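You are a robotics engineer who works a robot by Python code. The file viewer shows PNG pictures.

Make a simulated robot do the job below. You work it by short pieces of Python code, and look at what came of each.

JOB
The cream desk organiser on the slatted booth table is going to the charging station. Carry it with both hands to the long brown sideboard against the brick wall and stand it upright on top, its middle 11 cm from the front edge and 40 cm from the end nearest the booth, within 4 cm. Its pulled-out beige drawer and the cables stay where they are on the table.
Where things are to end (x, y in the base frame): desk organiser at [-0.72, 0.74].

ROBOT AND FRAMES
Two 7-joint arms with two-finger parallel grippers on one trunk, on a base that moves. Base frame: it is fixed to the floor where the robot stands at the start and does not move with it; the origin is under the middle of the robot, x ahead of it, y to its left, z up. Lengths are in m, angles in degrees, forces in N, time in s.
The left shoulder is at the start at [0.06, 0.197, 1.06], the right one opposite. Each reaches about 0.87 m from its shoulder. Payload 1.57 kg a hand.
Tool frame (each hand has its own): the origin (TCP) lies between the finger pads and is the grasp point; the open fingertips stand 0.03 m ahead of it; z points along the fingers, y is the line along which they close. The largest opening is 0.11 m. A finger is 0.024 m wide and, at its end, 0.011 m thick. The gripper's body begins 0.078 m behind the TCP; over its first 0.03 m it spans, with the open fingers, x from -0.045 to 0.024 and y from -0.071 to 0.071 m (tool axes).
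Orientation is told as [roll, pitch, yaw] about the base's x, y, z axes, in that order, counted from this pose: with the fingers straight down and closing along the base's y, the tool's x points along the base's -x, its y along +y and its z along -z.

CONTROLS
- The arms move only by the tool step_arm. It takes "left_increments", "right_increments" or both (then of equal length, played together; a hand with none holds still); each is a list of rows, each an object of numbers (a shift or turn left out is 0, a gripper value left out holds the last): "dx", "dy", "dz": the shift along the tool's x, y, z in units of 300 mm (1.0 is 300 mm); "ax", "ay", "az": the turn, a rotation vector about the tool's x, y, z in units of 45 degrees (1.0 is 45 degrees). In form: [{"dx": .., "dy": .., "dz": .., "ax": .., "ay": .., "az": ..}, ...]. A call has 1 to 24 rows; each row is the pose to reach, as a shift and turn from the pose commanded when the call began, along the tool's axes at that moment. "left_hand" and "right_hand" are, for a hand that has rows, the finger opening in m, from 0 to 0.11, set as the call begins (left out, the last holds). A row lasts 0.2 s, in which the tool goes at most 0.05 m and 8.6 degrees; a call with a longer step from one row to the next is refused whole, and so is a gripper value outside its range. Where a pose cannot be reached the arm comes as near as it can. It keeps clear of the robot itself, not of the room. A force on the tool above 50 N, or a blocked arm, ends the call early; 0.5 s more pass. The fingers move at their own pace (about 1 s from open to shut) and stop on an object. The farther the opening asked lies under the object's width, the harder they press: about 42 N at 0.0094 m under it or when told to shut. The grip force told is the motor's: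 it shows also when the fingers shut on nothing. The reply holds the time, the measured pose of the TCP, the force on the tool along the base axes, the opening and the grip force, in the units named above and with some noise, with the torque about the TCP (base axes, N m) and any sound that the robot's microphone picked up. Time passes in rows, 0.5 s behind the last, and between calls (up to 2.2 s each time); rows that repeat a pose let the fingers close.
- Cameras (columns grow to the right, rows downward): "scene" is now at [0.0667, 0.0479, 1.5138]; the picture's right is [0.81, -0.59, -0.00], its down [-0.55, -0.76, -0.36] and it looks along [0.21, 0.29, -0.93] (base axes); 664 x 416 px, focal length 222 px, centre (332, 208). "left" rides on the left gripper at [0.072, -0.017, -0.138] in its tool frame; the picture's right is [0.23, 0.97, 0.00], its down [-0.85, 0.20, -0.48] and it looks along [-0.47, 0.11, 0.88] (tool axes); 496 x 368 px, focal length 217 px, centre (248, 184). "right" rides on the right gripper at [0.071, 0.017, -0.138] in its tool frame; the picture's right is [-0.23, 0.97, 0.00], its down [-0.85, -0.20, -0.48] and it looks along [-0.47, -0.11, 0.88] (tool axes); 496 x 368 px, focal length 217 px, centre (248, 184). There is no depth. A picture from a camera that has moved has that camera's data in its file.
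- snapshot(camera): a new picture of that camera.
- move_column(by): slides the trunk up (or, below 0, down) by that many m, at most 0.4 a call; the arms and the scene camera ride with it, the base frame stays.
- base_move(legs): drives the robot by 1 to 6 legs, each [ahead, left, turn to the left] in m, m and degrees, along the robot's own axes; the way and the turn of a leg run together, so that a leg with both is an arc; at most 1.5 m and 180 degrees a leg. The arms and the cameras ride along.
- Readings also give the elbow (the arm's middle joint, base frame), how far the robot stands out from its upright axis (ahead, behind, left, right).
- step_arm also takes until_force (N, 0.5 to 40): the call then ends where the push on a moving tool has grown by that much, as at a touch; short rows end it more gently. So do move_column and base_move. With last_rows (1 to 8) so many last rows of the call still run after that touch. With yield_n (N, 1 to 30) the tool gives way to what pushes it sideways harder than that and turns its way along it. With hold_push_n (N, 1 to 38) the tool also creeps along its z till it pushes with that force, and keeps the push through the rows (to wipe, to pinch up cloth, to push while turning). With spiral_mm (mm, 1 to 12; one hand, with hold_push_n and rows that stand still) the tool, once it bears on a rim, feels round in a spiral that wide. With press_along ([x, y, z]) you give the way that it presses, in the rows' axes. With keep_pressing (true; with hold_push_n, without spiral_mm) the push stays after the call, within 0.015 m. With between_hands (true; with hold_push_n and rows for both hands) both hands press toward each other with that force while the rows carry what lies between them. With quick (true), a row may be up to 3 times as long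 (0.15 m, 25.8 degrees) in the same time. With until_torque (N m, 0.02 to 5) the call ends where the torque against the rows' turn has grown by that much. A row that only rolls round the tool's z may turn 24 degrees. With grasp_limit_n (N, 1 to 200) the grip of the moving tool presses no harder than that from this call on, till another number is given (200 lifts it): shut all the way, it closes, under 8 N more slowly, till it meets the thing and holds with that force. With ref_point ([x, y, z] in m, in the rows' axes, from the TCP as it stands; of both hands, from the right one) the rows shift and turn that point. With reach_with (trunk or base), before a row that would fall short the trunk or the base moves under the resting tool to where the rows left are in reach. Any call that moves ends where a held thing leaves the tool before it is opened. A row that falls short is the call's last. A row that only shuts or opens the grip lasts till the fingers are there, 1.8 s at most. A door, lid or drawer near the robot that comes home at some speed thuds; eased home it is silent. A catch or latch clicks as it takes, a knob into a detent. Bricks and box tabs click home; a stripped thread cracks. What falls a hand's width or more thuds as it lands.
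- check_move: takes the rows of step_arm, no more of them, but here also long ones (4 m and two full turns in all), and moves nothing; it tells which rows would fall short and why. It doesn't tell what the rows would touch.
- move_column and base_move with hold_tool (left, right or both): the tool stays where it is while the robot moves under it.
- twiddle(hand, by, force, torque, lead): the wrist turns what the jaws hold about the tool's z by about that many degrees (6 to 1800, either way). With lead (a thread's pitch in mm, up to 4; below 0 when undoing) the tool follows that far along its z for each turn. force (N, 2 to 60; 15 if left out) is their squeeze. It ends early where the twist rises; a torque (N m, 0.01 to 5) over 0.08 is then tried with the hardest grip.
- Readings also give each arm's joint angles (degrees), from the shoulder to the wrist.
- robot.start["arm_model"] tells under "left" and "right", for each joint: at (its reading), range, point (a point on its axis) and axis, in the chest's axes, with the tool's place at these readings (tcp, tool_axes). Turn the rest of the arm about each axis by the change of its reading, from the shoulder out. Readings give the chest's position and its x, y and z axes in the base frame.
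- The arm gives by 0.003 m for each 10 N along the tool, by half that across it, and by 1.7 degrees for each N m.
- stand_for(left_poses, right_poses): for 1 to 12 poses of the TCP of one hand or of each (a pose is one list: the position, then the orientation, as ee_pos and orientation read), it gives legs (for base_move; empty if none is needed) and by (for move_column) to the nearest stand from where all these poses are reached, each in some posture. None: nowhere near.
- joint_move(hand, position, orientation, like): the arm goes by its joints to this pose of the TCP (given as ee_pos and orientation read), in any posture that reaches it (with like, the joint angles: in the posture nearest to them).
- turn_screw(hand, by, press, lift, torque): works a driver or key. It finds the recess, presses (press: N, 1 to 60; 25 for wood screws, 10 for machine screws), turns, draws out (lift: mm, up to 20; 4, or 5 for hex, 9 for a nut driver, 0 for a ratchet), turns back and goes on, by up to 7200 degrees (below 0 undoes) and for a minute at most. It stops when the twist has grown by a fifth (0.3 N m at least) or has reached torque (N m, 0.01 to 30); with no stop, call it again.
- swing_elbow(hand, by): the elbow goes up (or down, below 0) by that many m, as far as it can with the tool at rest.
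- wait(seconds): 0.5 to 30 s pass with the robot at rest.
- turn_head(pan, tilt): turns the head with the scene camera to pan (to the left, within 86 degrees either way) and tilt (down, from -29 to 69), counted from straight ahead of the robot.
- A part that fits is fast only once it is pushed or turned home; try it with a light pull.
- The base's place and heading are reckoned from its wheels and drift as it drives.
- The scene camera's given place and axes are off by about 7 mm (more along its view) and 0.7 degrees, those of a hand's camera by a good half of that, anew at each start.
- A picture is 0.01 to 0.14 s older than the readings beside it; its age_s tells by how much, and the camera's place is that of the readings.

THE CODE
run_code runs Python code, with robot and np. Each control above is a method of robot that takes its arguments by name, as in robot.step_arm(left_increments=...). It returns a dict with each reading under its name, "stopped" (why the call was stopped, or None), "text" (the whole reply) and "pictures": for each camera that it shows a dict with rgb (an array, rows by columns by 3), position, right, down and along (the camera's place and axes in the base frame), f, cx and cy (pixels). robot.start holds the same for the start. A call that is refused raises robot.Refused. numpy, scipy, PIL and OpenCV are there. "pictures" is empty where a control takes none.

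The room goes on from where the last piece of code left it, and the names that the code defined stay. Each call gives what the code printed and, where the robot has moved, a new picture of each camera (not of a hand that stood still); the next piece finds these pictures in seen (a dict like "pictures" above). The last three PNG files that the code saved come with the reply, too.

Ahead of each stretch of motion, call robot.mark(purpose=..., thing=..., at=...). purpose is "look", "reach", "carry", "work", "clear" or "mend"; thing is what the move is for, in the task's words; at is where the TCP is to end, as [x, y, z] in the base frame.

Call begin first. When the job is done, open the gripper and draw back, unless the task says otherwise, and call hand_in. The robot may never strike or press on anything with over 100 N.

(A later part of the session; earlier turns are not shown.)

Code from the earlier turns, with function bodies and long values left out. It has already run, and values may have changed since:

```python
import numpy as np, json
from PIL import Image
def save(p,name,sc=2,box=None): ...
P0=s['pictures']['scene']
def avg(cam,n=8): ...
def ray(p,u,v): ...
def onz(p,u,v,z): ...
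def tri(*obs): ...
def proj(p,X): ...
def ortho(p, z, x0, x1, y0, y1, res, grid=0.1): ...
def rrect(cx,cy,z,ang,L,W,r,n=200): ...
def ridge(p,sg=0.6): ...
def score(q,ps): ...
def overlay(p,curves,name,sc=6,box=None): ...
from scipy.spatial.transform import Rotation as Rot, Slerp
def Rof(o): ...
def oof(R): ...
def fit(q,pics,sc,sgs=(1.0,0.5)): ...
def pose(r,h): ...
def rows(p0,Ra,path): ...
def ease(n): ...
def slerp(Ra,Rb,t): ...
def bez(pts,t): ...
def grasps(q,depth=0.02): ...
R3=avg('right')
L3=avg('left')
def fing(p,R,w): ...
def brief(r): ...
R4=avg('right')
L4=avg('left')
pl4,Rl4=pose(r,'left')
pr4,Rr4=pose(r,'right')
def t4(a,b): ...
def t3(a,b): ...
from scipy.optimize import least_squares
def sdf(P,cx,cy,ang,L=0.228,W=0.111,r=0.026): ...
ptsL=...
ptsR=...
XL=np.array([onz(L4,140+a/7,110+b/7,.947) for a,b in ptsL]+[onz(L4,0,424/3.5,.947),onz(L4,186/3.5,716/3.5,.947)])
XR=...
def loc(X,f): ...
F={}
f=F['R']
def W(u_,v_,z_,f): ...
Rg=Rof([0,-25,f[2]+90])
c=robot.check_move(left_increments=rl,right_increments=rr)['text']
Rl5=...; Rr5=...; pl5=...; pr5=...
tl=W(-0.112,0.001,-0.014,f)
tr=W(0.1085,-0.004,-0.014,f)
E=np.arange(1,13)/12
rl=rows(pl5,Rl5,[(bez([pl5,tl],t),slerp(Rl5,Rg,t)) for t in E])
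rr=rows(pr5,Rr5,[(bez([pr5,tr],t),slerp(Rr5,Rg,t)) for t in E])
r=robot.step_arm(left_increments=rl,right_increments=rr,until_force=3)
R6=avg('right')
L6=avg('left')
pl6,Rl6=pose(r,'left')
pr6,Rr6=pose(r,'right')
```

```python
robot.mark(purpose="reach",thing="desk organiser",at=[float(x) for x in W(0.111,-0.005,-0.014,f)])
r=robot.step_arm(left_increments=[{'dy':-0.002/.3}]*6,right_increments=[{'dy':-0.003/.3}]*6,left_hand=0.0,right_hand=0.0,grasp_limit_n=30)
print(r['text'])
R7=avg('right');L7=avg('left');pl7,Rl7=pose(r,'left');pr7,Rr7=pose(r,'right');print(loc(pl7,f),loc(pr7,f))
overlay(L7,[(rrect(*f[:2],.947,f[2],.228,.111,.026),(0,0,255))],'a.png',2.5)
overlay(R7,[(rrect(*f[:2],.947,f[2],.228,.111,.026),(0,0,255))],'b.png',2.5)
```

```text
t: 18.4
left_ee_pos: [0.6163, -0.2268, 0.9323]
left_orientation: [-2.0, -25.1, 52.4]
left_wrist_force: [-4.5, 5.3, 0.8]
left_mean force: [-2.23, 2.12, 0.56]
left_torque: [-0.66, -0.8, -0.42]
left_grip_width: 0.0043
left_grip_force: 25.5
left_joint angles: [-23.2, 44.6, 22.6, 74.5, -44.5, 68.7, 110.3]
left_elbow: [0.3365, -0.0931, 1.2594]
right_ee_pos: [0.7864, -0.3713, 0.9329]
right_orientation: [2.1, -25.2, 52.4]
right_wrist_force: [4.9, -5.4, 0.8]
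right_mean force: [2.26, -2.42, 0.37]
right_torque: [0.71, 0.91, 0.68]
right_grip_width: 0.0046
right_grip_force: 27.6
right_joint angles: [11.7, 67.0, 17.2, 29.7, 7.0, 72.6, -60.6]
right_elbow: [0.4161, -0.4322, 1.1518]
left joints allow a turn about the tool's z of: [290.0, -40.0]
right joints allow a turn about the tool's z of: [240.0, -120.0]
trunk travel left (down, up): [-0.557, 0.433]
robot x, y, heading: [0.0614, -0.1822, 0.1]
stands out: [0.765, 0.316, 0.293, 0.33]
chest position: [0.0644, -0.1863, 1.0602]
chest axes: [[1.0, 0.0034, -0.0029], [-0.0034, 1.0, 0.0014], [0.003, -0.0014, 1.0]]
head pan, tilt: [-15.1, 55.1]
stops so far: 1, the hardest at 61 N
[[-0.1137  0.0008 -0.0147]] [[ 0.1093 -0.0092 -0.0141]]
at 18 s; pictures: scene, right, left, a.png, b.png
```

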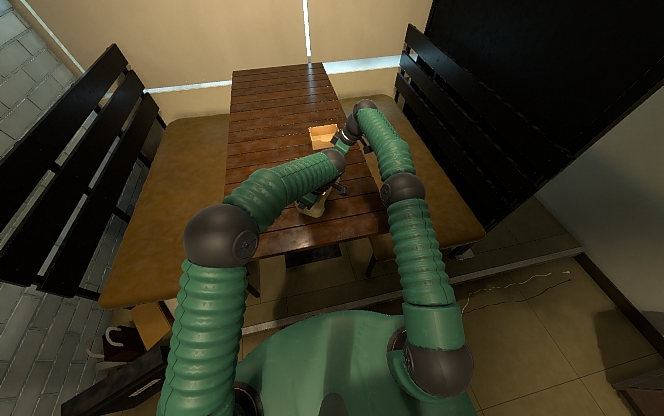

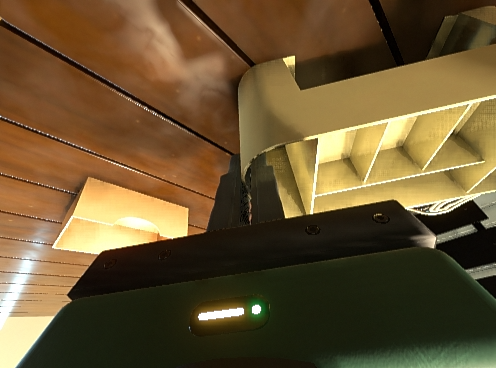

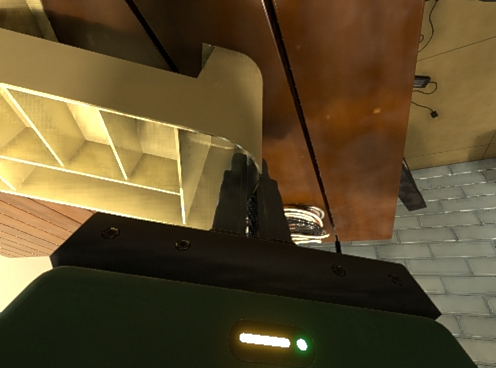

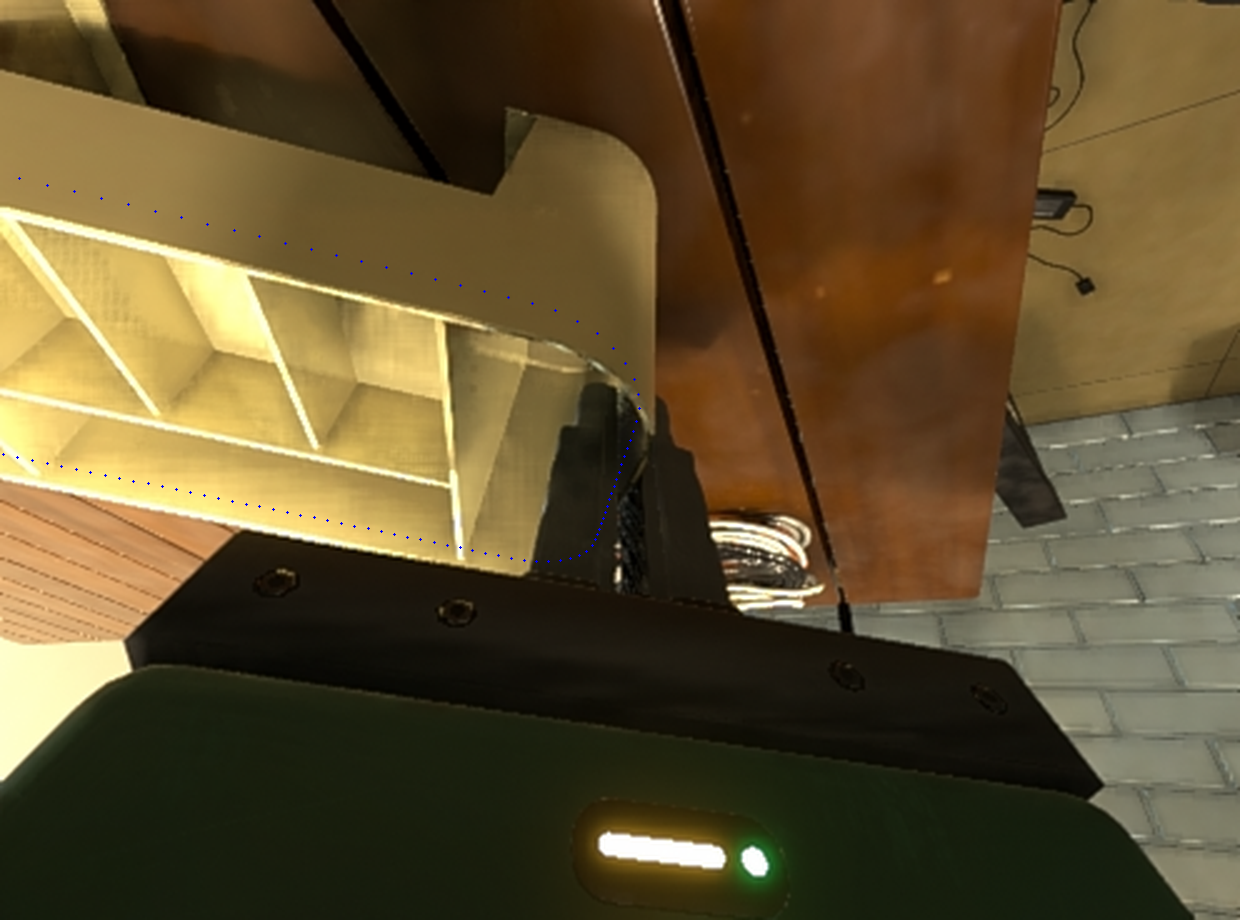

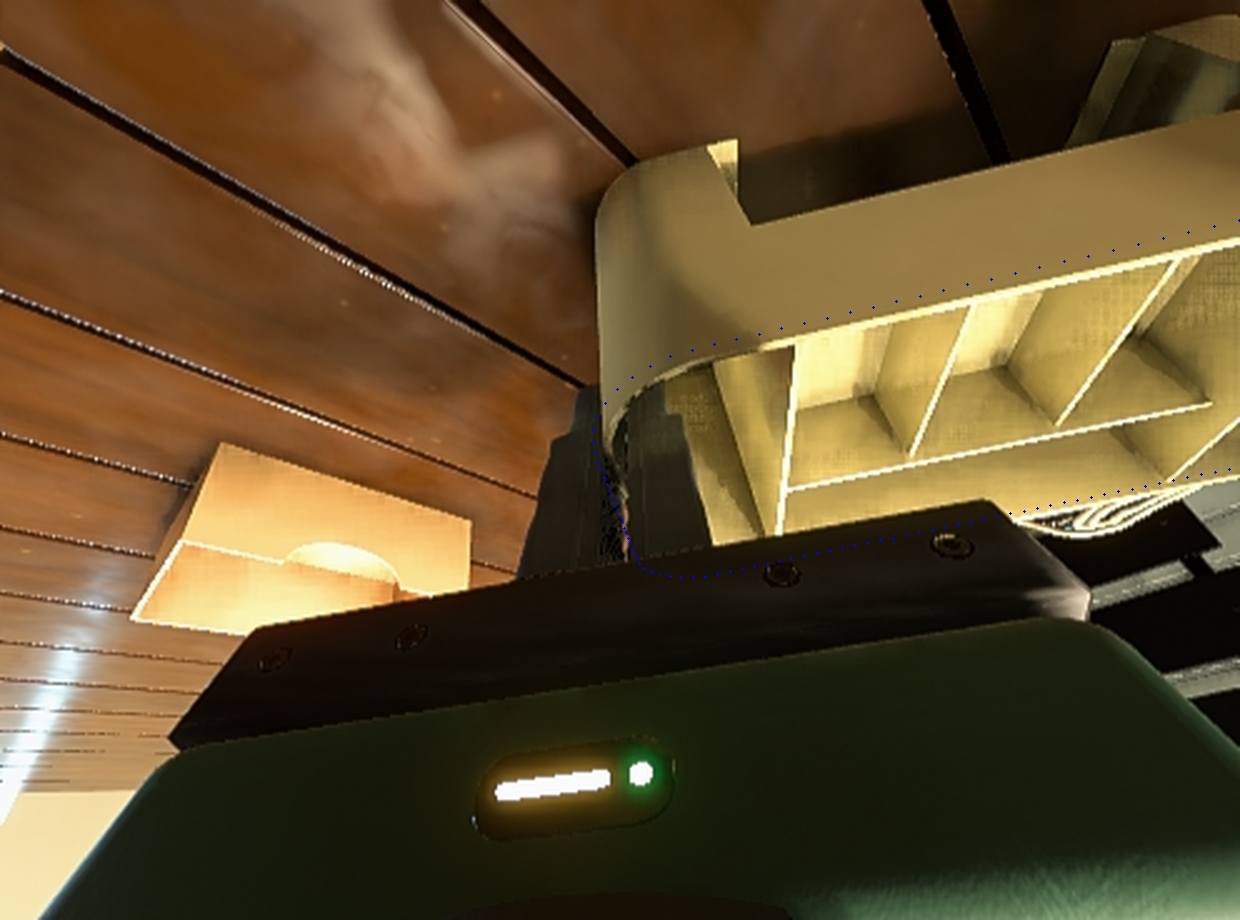

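```python
# commanded poses, tracked since the stop
cRl=Rg@Rl5.T@Rg; cRr=Rg@Rr5.T@Rg
cpl=W(-0.112,-0.008,-0.001,f)+Rg@Rl5.T@(tl-pl5)+cRl@[0,-.002,0]
cpr=W(0.107,-0.006,0.037,f)+Rg@Rr5.T@(tr-pr5)+cRr@[0,-.003,0]
print(cpl,oof(cRl),cpr,oof(cRr))
def Rz(a): return Rot.from_euler('z',a,degrees=True).as_matrix()
C0=(cpl+cpr)/2
C1=np.array([0.0614+0.53,-0.183,C0[2]+0.085])
dyaw=0.1-(f[2]+90)
E=ease(24)
PL=[];PR=[]
for t in E:
    c=bez([C0,C0+[0,0,.075],C0+[-.03,.03,.085],C1],t)
    w=np.clip((t-0.1)/0.9,0,1);w=0.5*w+0.5*(3*w*w-2*w**3)
    Q=Rz(dyaw*w)
    PL.append((c+Q@(cpl-C0),Q@cRl));PR.append((c+Q@(cpr-C0),Q@cRr))
rl=rows(cpl,cRl,PL);rr=rows(cpr,cRr,PR)
c=robot.check_move(left_increments=rl,right_increments=rr)['text'];print(c)
if c.startswith('every'):
    robot.mark(purpose="carry",thing="desk organiser",at=[-0.61,0.736,0.835])
    r=robot.step_arm(left_increments=rl,right_increments=rr)
    print(r['text']);print(PL[-1][0],PR[-1][0])
```

```text
[ 0.6202 -0.2274  0.9298] [ -0.201  -25.0986  52.659 ] [ 0.7945 -0.3667  0.9289] [  0.3997 -24.9002  52.2591]
every row is in reach
t: 23.6
left_ee_pos: [0.5906, -0.0702, 1.0158]
left_orientation: [-2.0, -25.0, 0.8]
left_wrist_force: [1.8, -1.9, -2.3]
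left_torque: [-0.9, 0.05, -0.2]
left_grip_width: 0.0044
left_grip_force: 25.1
left_joint angles: [24.8, 12.8, 41.8, 110.1, -21.8, 37.0, 29.3]
left_elbow: [0.2167, 0.0339, 1.3587]
right_ee_pos: [0.5847, -0.2948, 1.0167]
right_orientation: [2.6, -25.6, 0.4]
right_wrist_force: [-1.5, 1.1, -0.3]
right_torque: [1.16, -0.07, 0.6]
right_grip_width: 0.0046
right_grip_force: 26.8
right_joint angles: [-11.3, 8.3, 0.5, 112.2, -4.7, 34.0, 14.4]
right_elbow: [0.2007, -0.3635, 1.3645]
left joints allow a turn about the tool's z of: [230.0, -150.0]
right joints allow a turn about the tool's z of: [160.0, -200.0]
trunk travel left (down, up): [-0.557, 0.433]
robot x, y, heading: [0.0614, -0.1822, 0.1]
stands out: [0.554, 0.316, 0.293, 0.293]
chest position: [0.0624, -0.1838, 1.0608]
chest axes: [[1.0, 0.0034, -0.0018], [-0.0034, 1.0, -0.0002], [0.0018, 0.0002, 1.0]]
head pan, tilt: [-15.1, 55.1]
stops so far: 1, the hardest at 61 N
[ 0.5929 -0.0714  1.0148] [ 0.5899 -0.2946  1.0139]
at 24 s; pictures: scene, right, left
```

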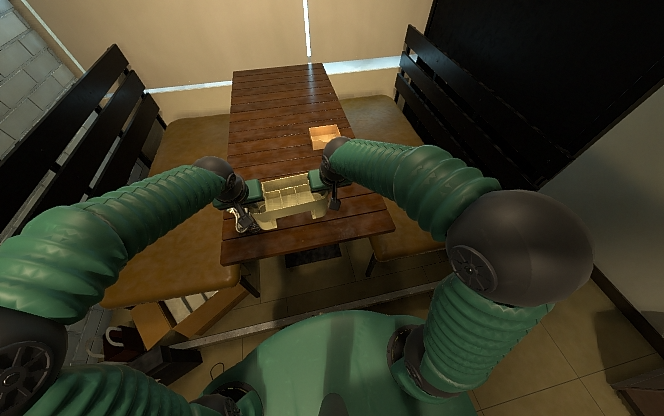

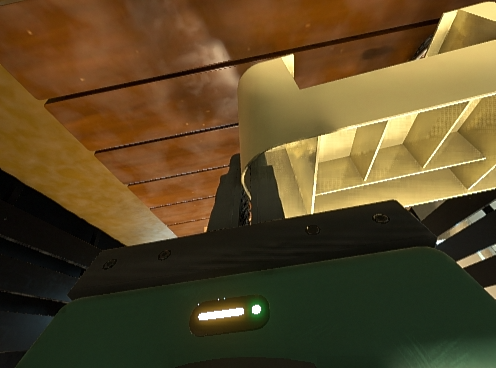

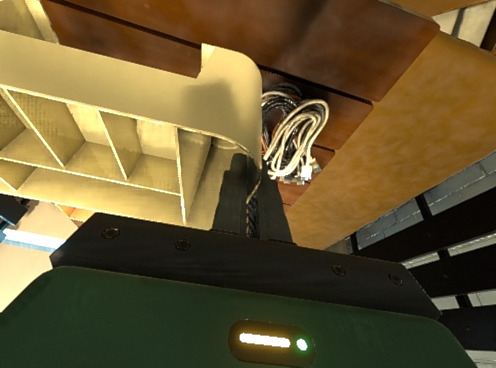

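```python
cpl,cRl=PL[-1];cpr,cRr=PR[-1]
robot.mark(purpose="look",thing="sideboard",at=[0.585,-0.295,1.017])
r=robot.turn_head(pan=86,tilt=62)
P8=avg('scene')
save(P8,'a.png',2)
Image.fromarray(np.hstack([ortho(p,0.0,-1.8,0.6,-1.0,1.2,0.0035,0.2) for p in (P8,P0)])).save('b.png')
Image.fromarray(np.hstack([ortho(p,0.75,-1.3,-0.2,0.4,1.2,0.0013,0.1) for p in (P8,P0)])).save('c.png')
```

```text
at 26 s; pictures: scene, a.png, b.png, c.png
```

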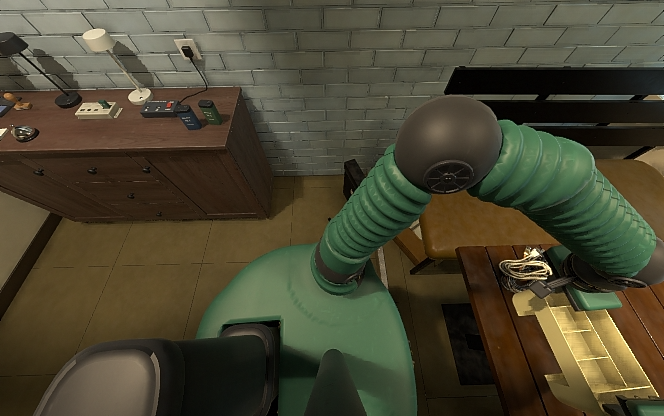

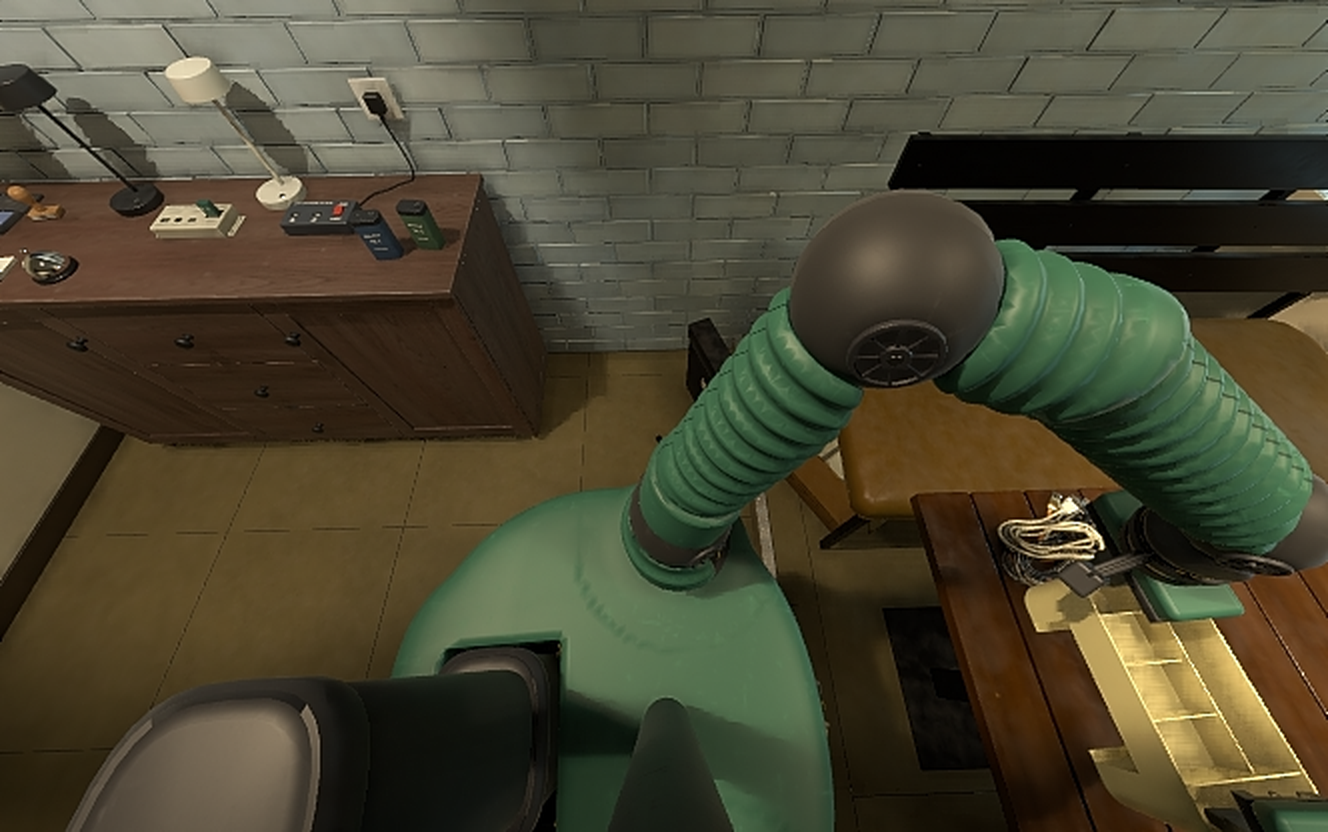

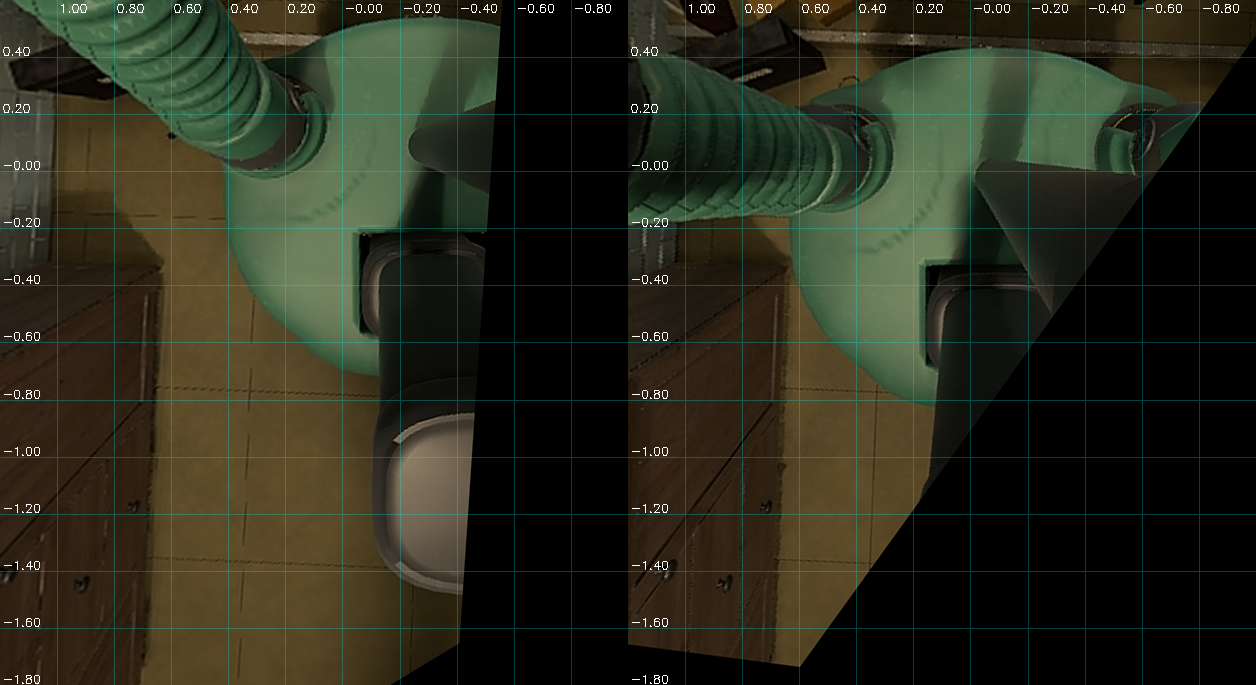

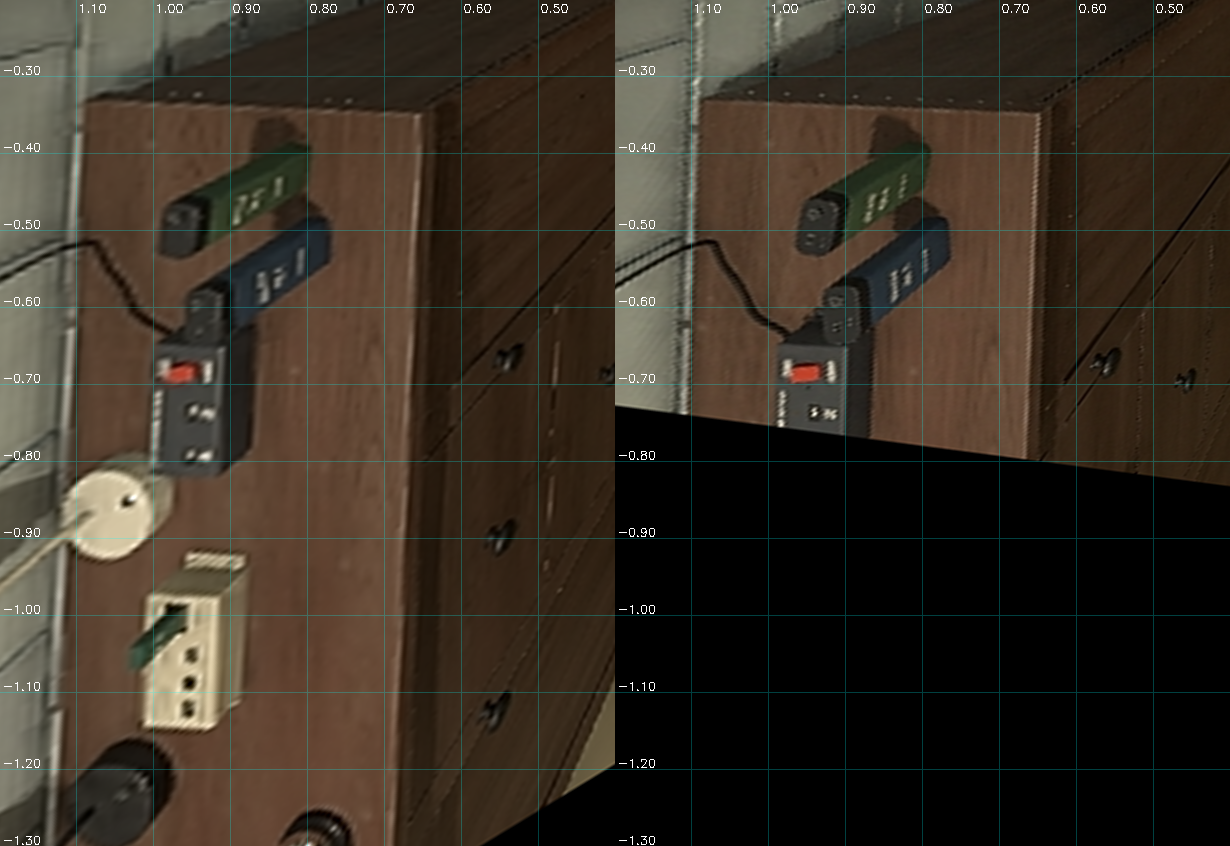

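```python
print('corner',tri((P0,141.5,221),(P8,225.5,146.3)),tri((P0,110.5,138.5),(P8,241,87.3)))
def leg(a,b):
    th=np.radians(b[2]-a[2]);d=Rz(-a[2])[:2,:2]@(np.array(b[:2])-a[:2])
    V=np.array([[np.sin(th),-(1-np.cos(th))],[1-np.cos(th),np.sin(th)]])/th
    v=np.linalg.solve(V,d);return [float(v[0]),float(v[1]),float(b[2]-a[2])]
a=r['robot x, y, heading'];m=[-0.31,-0.07,32];b=[-0.742,0.19,87.6]
legs=[leg(a,m),leg(m,b)];print(legs)
robot.mark(purpose="carry",thing="desk organiser",at=[-0.61,0.735,0.87])
robot.turn_head(pan=0,tilt=55)
r=robot.base_move(legs=legs)
print(r['text'])
P9=avg('scene');R9=avg('right');L9=avg('left')
save(P9,'a.png',2);save(R9,'b.png',2.5);save(L9,'c.png',2.5)
```

```text
corner (array([-0.3389,  0.6402,  0.7622]), [0.0006, 0.0006]) (array([-0.3246,  1.0744,  0.7585]), [0.0011, 0.0011])
[[-0.33015019871669593, 0.21325346874326534, 31.9], [0.0077056367218367, 0.5244903120839959, 55.599999999999994]]
t: 33.0
left_ee_pos: [-0.8338, 0.724, 1.0164]
left_orientation: [-1.8, -25.0, 87.7]
left_wrist_force: [1.3, 0.9, -2.4]
left_torque: [-0.13, -0.91, -0.2]
left_grip_width: 0.0042
left_grip_force: 25.4
left_joint angles: [24.4, 12.7, 41.8, 110.0, -22.0, 37.3, 29.9]
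left_elbow: [-0.9616, 0.3543, 1.3586]
right_ee_pos: [-0.612, 0.7056, 1.0169]
right_orientation: [2.8, -25.4, 87.1]
right_wrist_force: [-1.0, -1.3, 1.2]
right_torque: [0.17, 1.22, 0.6]
right_grip_width: 0.0046
right_grip_force: 27.6
right_joint angles: [-10.9, 8.2, 0.5, 112.3, -4.2, 34.0, 13.7]
right_elbow: [-0.5638, 0.3157, 1.3656]
trunk travel left (down, up): [-0.557, 0.433]
robot x, y, heading: [-0.7535, 0.1883, 86.9]
stands out: [0.554, 0.322, 0.294, 0.307]
chest position: [-0.7523, 0.1903, 1.0607]
chest axes: [[0.0529, 0.9986, -0.0021], [-0.9986, 0.0529, 0.0009], [0.001, 0.002, 1.0]]
head pan, tilt: [-0.1, 54.9]
stops so far: 1, the hardest at 61 N
at 33 s; pictures: scene, right, left, a.png, b.png, c.png
```

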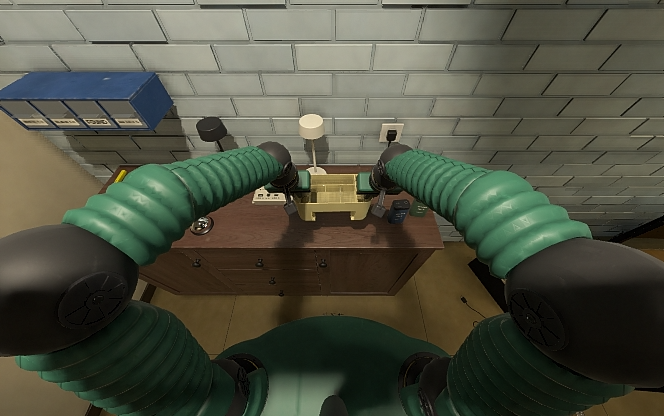

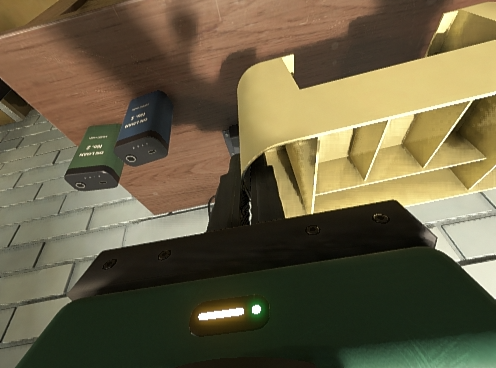

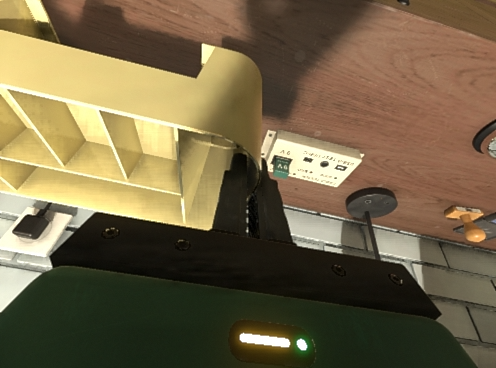

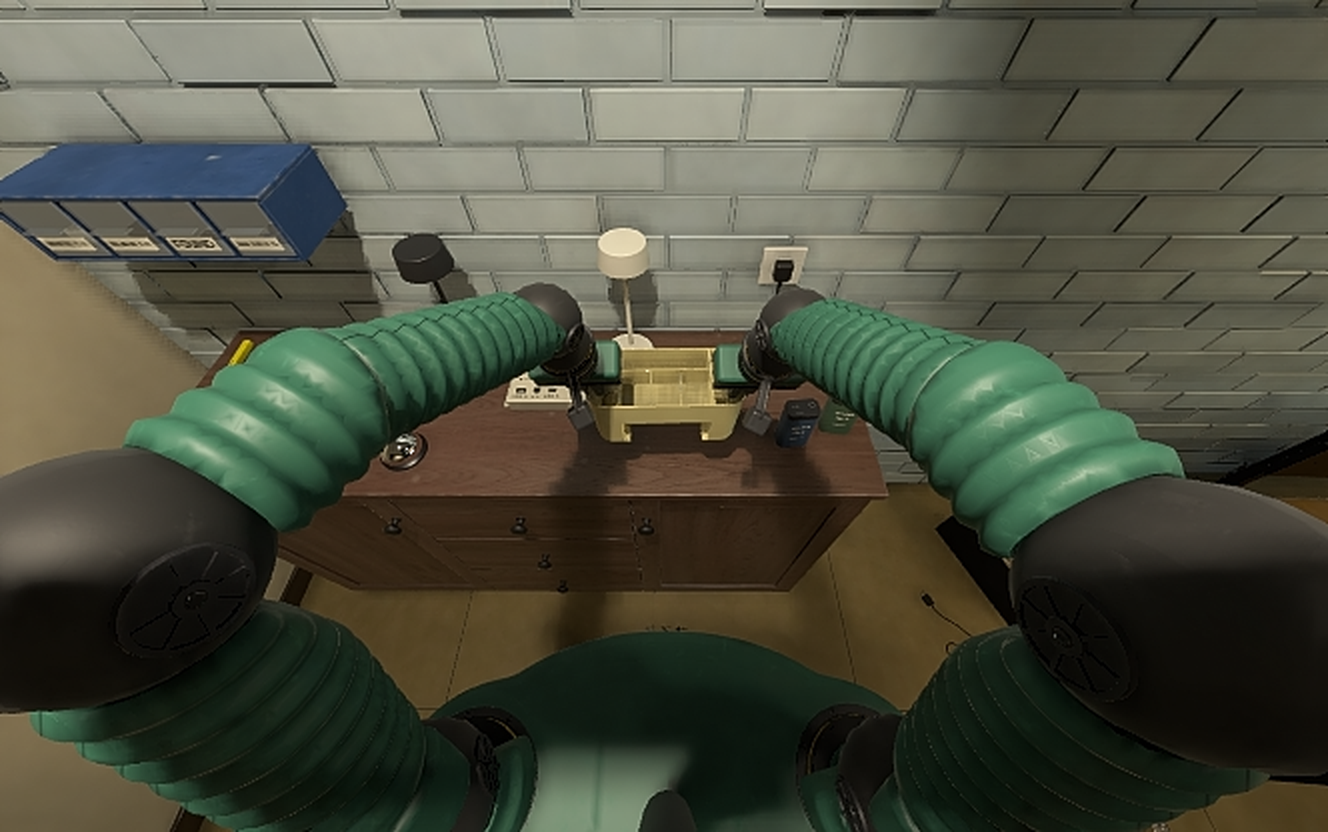

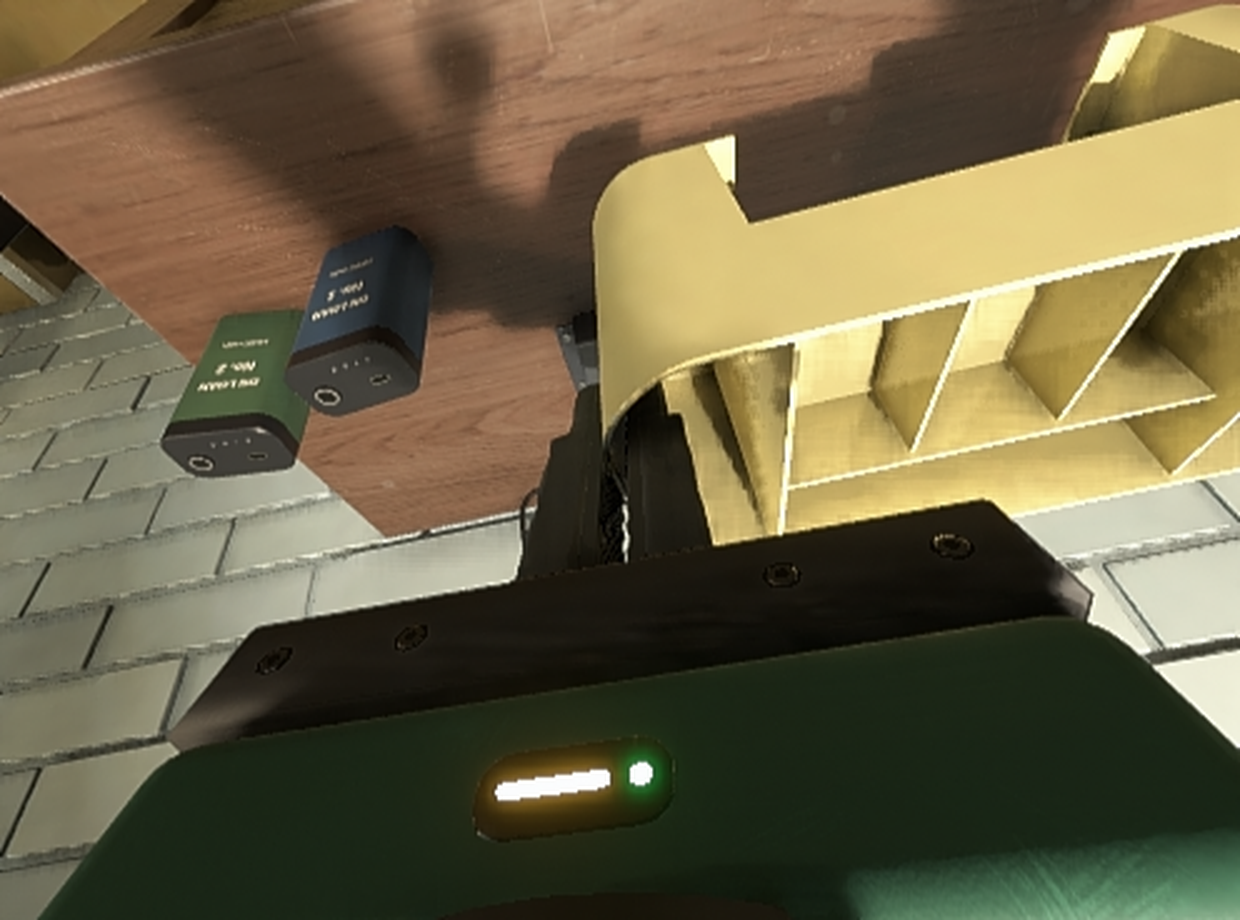

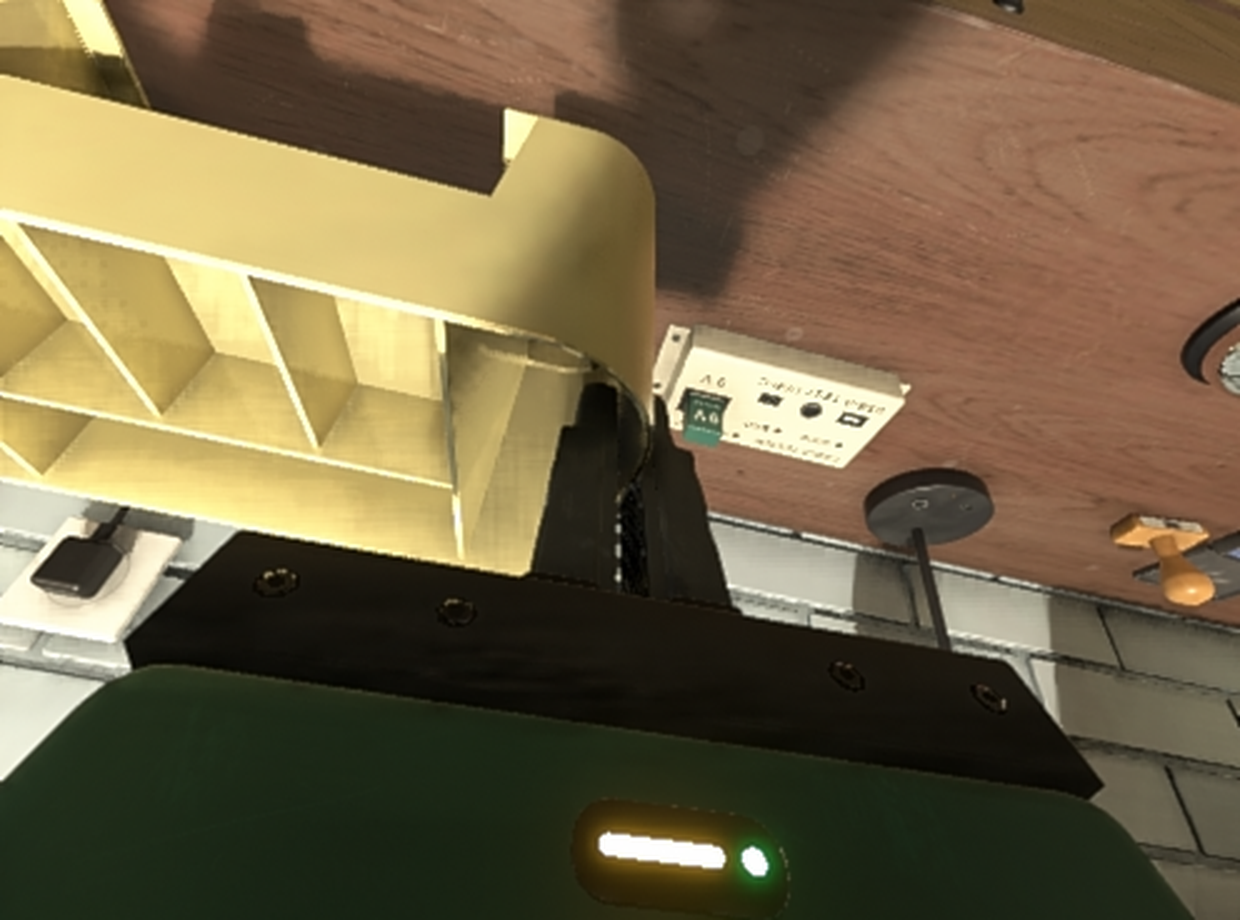

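```python
save(P9,'a.png',8,(350,170,470,260))
print('corner',tri((P0,141.5,221),(P8,225.5,146.3),(P9,444,247.5)))
print('blue top',tri((P9,400.5,203.5),(R9,352/2.5,380/2.5)),tri((P9,400.5,203.5),(P0,47,207),(P8,183,107.5)))
print('green top',tri((R9,228/2.5,452/2.5),(P0,78,185),(P8,205,102.5)))
print('tester',tri((P9,251.5,203.5),(L9,909/2.5,385/2.5)))
print('blue bottom FL',tri((P9,390,223.5),(R9,399/2.5,226/2.5)),'green bottom FR',tri((P9,423.5,217),(R9,222/2.5,316/2.5)))
for z in(0.76,0.775,0.79):
    print(z,'P9 corner',onz(P9,444,247.5,z),'edge',onz(P9,332,247.5,z),onz(P9,200,247.5,z))
    print('   R9 front',onz(R9,0,95/2.5,z),onz(R9,280/2.5,5/2.5,z),'end',onz(R9,0,195/2.5,z),onz(R9,190/2.5,364/2.5,z),onz(R9,387/2.5,538/2.5,z),'blue',onz(R9,432/2.5,258/2.5,z),'strip',onz(R9,558/2.5,327/2.5,z))
    print('   L9 front',onz(L9,935/2.5,0,z),onz(L9,496,102/2.5,z))
    print('   P0 corner',onz(P0,141.5,221,z),onz(P0,110.5,138.5,z))
pl9,Rl9=pose(r,'left');pr9,Rr9=pose(r,'right')
C9=(pl9+pr9)/2;print(C9)
q9=fit(np.array([C9[0],C9[1]+.005,1.031,-3,.226,.109,.025]),[P9],[.003,.003,0,1,0,0,0])
print('R rim front',onz(R9,795/2.5,340/2.5,1.031),onz(R9,1180/2.5,248/2.5,1.031),'L',onz(L9,440/2.5,319/2.5,1.031))
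```

```text
corner (array([-0.3243,  0.6184,  0.7882]), [0.0013, 0.003, 0.0021])
blue top (array([-0.484 ,  0.7399,  0.9056]), [0.0011, 0.0011]) (array([-0.4804,  0.7466,  0.8939]), [0.0025, 0.0027, 0.0029])
green top (array([-0.3879,  0.7664,  0.8969]), [0.0013, 0.0004, 0.001])
tester (array([-1.0449,  0.8527,  0.8012]), [0.0034, 0.0034])
blue bottom FL (array([-0.4966,  0.7344,  0.7817]), [0.0012, 0.0012]) green bottom FR (array([-0.3579,  0.7543,  0.7843]), [0.0017, 0.0017])
0.76 P9 corner [-0.3067  0.6326  0.76  ] edge [-0.7276  0.6557  0.76  ] [-1.2241  0.6831  0.76  ]
   R9 front [-0.3446  0.6232  0.76  ] [-0.4969  0.6288  0.76  ] end [-0.2943  0.66    0.76  ] [-0.2855  0.7931  0.76  ] [-0.2678  1.0816  0.76  ] blue [-0.4973  0.7708  0.76  ] strip [-0.5591  0.8564  0.76  ]
   L9 front [-0.9471  0.6577  0.76  ] [-1.1188  0.6682  0.76  ]
   P0 corner [-0.3408  0.642   0.76  ] [-0.325   1.0726  0.76  ]
0.775 P9 corner [-0.3153  0.6261  0.775 ] edge [-0.7279  0.6488  0.775 ] [-1.2148  0.6756  0.775 ]
   R9 front [-0.3567  0.6214  0.775 ] [-0.5025  0.6269  0.775 ] end [-0.3086  0.6567  0.775 ] [-0.3001  0.7841  0.775 ] [-0.2832  1.0602  0.775 ] blue [-0.5029  0.7627  0.775 ] strip [-0.562   0.8447  0.775 ]
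   L9 front [-0.9421  0.6554  0.775 ] [-1.1065  0.6653  0.775 ]
   P0 corner [-0.3327  0.6302  0.775 ] [-0.3172  1.0522  0.775 ]
0.79 P9 corner [-0.3238  0.6196  0.79  ] edge [-0.7283  0.6419  0.79  ] [-1.2055  0.6681  0.79  ]
   R9 front [-0.3688  0.6197  0.79  ] [-0.5081  0.6249  0.79  ] end [-0.3228  0.6534  0.79  ] [-0.3148  0.7751  0.79  ] [-0.2986  1.0389  0.79  ] blue [-0.5085  0.7547  0.79  ] strip [-0.5649  0.8329  0.79  ]
   L9 front [-0.937  0.653  0.79 ] [-1.0941  0.6625  0.79  ]
   P0 corner [-0.3246  0.6184  0.79  ] [-0.3094  1.0318  0.79  ]
[-0.7229  0.7148  1.0166]
[-0.727   0.7186  1.031  -2.3499  0.226   0.109   0.025 ] -20.633684158325195
R rim front [-0.6553  0.664   1.031 ] [-0.7293  0.6677  1.031 ] L [-0.7918  0.6765  1.031 ]
at 33 s; pictures: a.png
```

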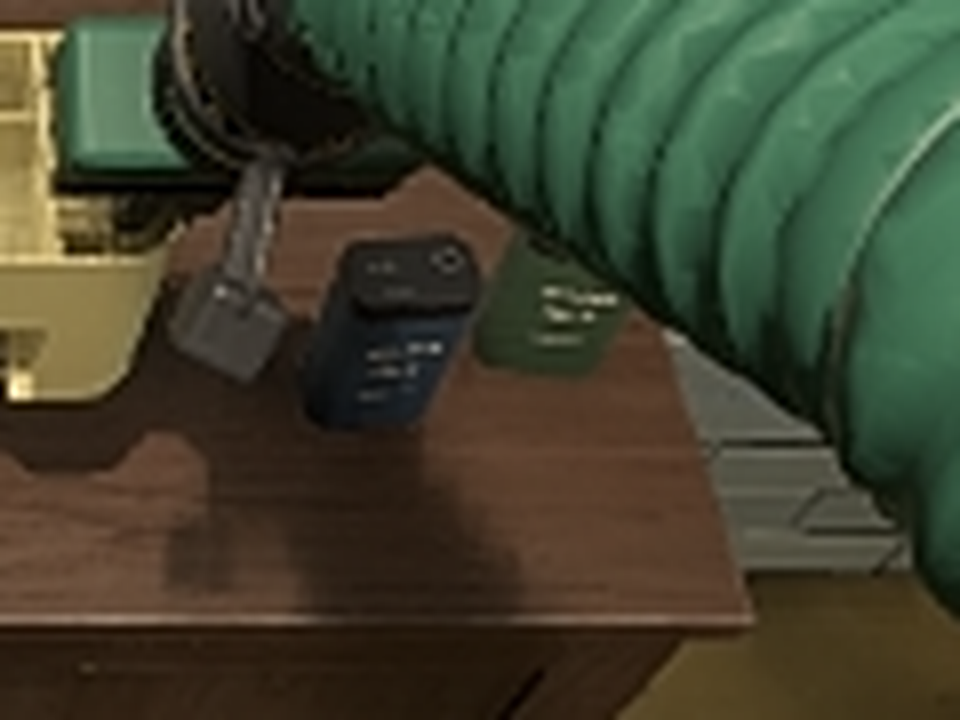

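```python
Q=Rz(86.9-0.1);cRl2=Q@cRl;cRr2=Q@cRr
D=np.array([0.004,0.023,0.893-C9[2]]);Z=np.zeros(3)
path=[bez([Z,[D[0],D[1],D[2]*0.45],D],t) for t in ease(14)]
rl=rows(Z,cRl2,[(p,cRl2) for p in path]);rr=rows(Z,cRr2,[(p,cRr2) for p in path])
c=robot.check_move(left_increments=rl,right_increments=rr)['text'];print(c)
if c.startswith('every'):
    robot.mark(purpose="carry",thing="desk organiser",at=[-0.608,0.729,0.87])
    r=robot.step_arm(left_increments=rl,right_increments=rr);brief(r)
    if r['stopped'] is None and r['left_wrist_force'][2]+r['right_wrist_force'][2]<1.5:
        path=[np.array([0,0,-0.0025*i]) for i in range(1,19)]
        r=robot.step_arm(left_increments=rows(Z,cRl2,[(p,cRl2) for p in path]),right_increments=rows(Z,cRr2,[(p,cRr2) for p in path]),until_force=3.5)
        print(r['text'])
    P10=avg('scene');R10=avg('right');L10=avg('left')
    save(P10,'a.png',5,(230,140,470,280));save(R10,'b.png',2.5);save(L10,'c.png',2.5)
```

```text
every row is in reach
t 36.3 stopped None
left [-0.8324, 0.746, 0.8927] [-2.6, -25.0, 88.1] [-10.1, 2.0, 0.5] [-0.03, -0.56, 0.08] 0.0042 23.9
right [-0.6112, 0.7292, 0.893] [3.3, -25.3, 87.5] [9.4, -3.5, -0.8] [0.03, 0.48, 0.54] 0.004 25.0
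t: 38.1
left_ee_pos: [-0.8335, 0.7469, 0.8819]
left_orientation: [-2.9, -24.9, 88.6]
left_wrist_force: [-2.8, 3.3, 1.2]
left_torque: [0.0, -0.25, 0.04]
left_grip_width: 0.0042
left_grip_force: 24.3
left_joint angles: [7.6, 29.0, 22.7, 113.6, -44.1, 18.6, 50.8]
left_elbow: [-0.948, 0.4378, 1.3166]
right_ee_pos: [-0.6116, 0.7285, 0.8831]
right_orientation: [3.2, -25.3, 87.6]
right_wrist_force: [2.9, -2.0, 1.3]
right_torque: [0.08, 0.38, 0.31]
right_grip_width: 0.004
right_grip_force: 25.2
right_joint angles: [-9.7, 26.1, 0.7, 115.7, -5.6, 12.6, 14.0]
right_elbow: [-0.574, 0.4071, 1.3257]
left joints allow a turn about the tool's z of: [240.0, -180.0]
right joints allow a turn about the tool's z of: [110.0, -240.0]
trunk travel left (down, up): [-0.557, 0.433]
robot x, y, heading: [-0.7536, 0.1883, 86.8]
stands out: [0.577, 0.322, 0.294, 0.307]
chest position: [-0.7529, 0.1912, 1.0606]
chest axes: [[0.0534, 0.9986, -0.0021], [-0.9986, 0.0534, 0.0], [0.0002, 0.0021, 1.0]]
head pan, tilt: [-0.1, 54.9]
stops so far: 1, the hardest at 61 N
stopped in row 6 (left hand): the force on the tool changed by as much as was asked; the commanded pose now lies on the row's line, as far along as the tool got
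at 38 s; pictures: scene, right, left, a.png, b.png, c.png
```

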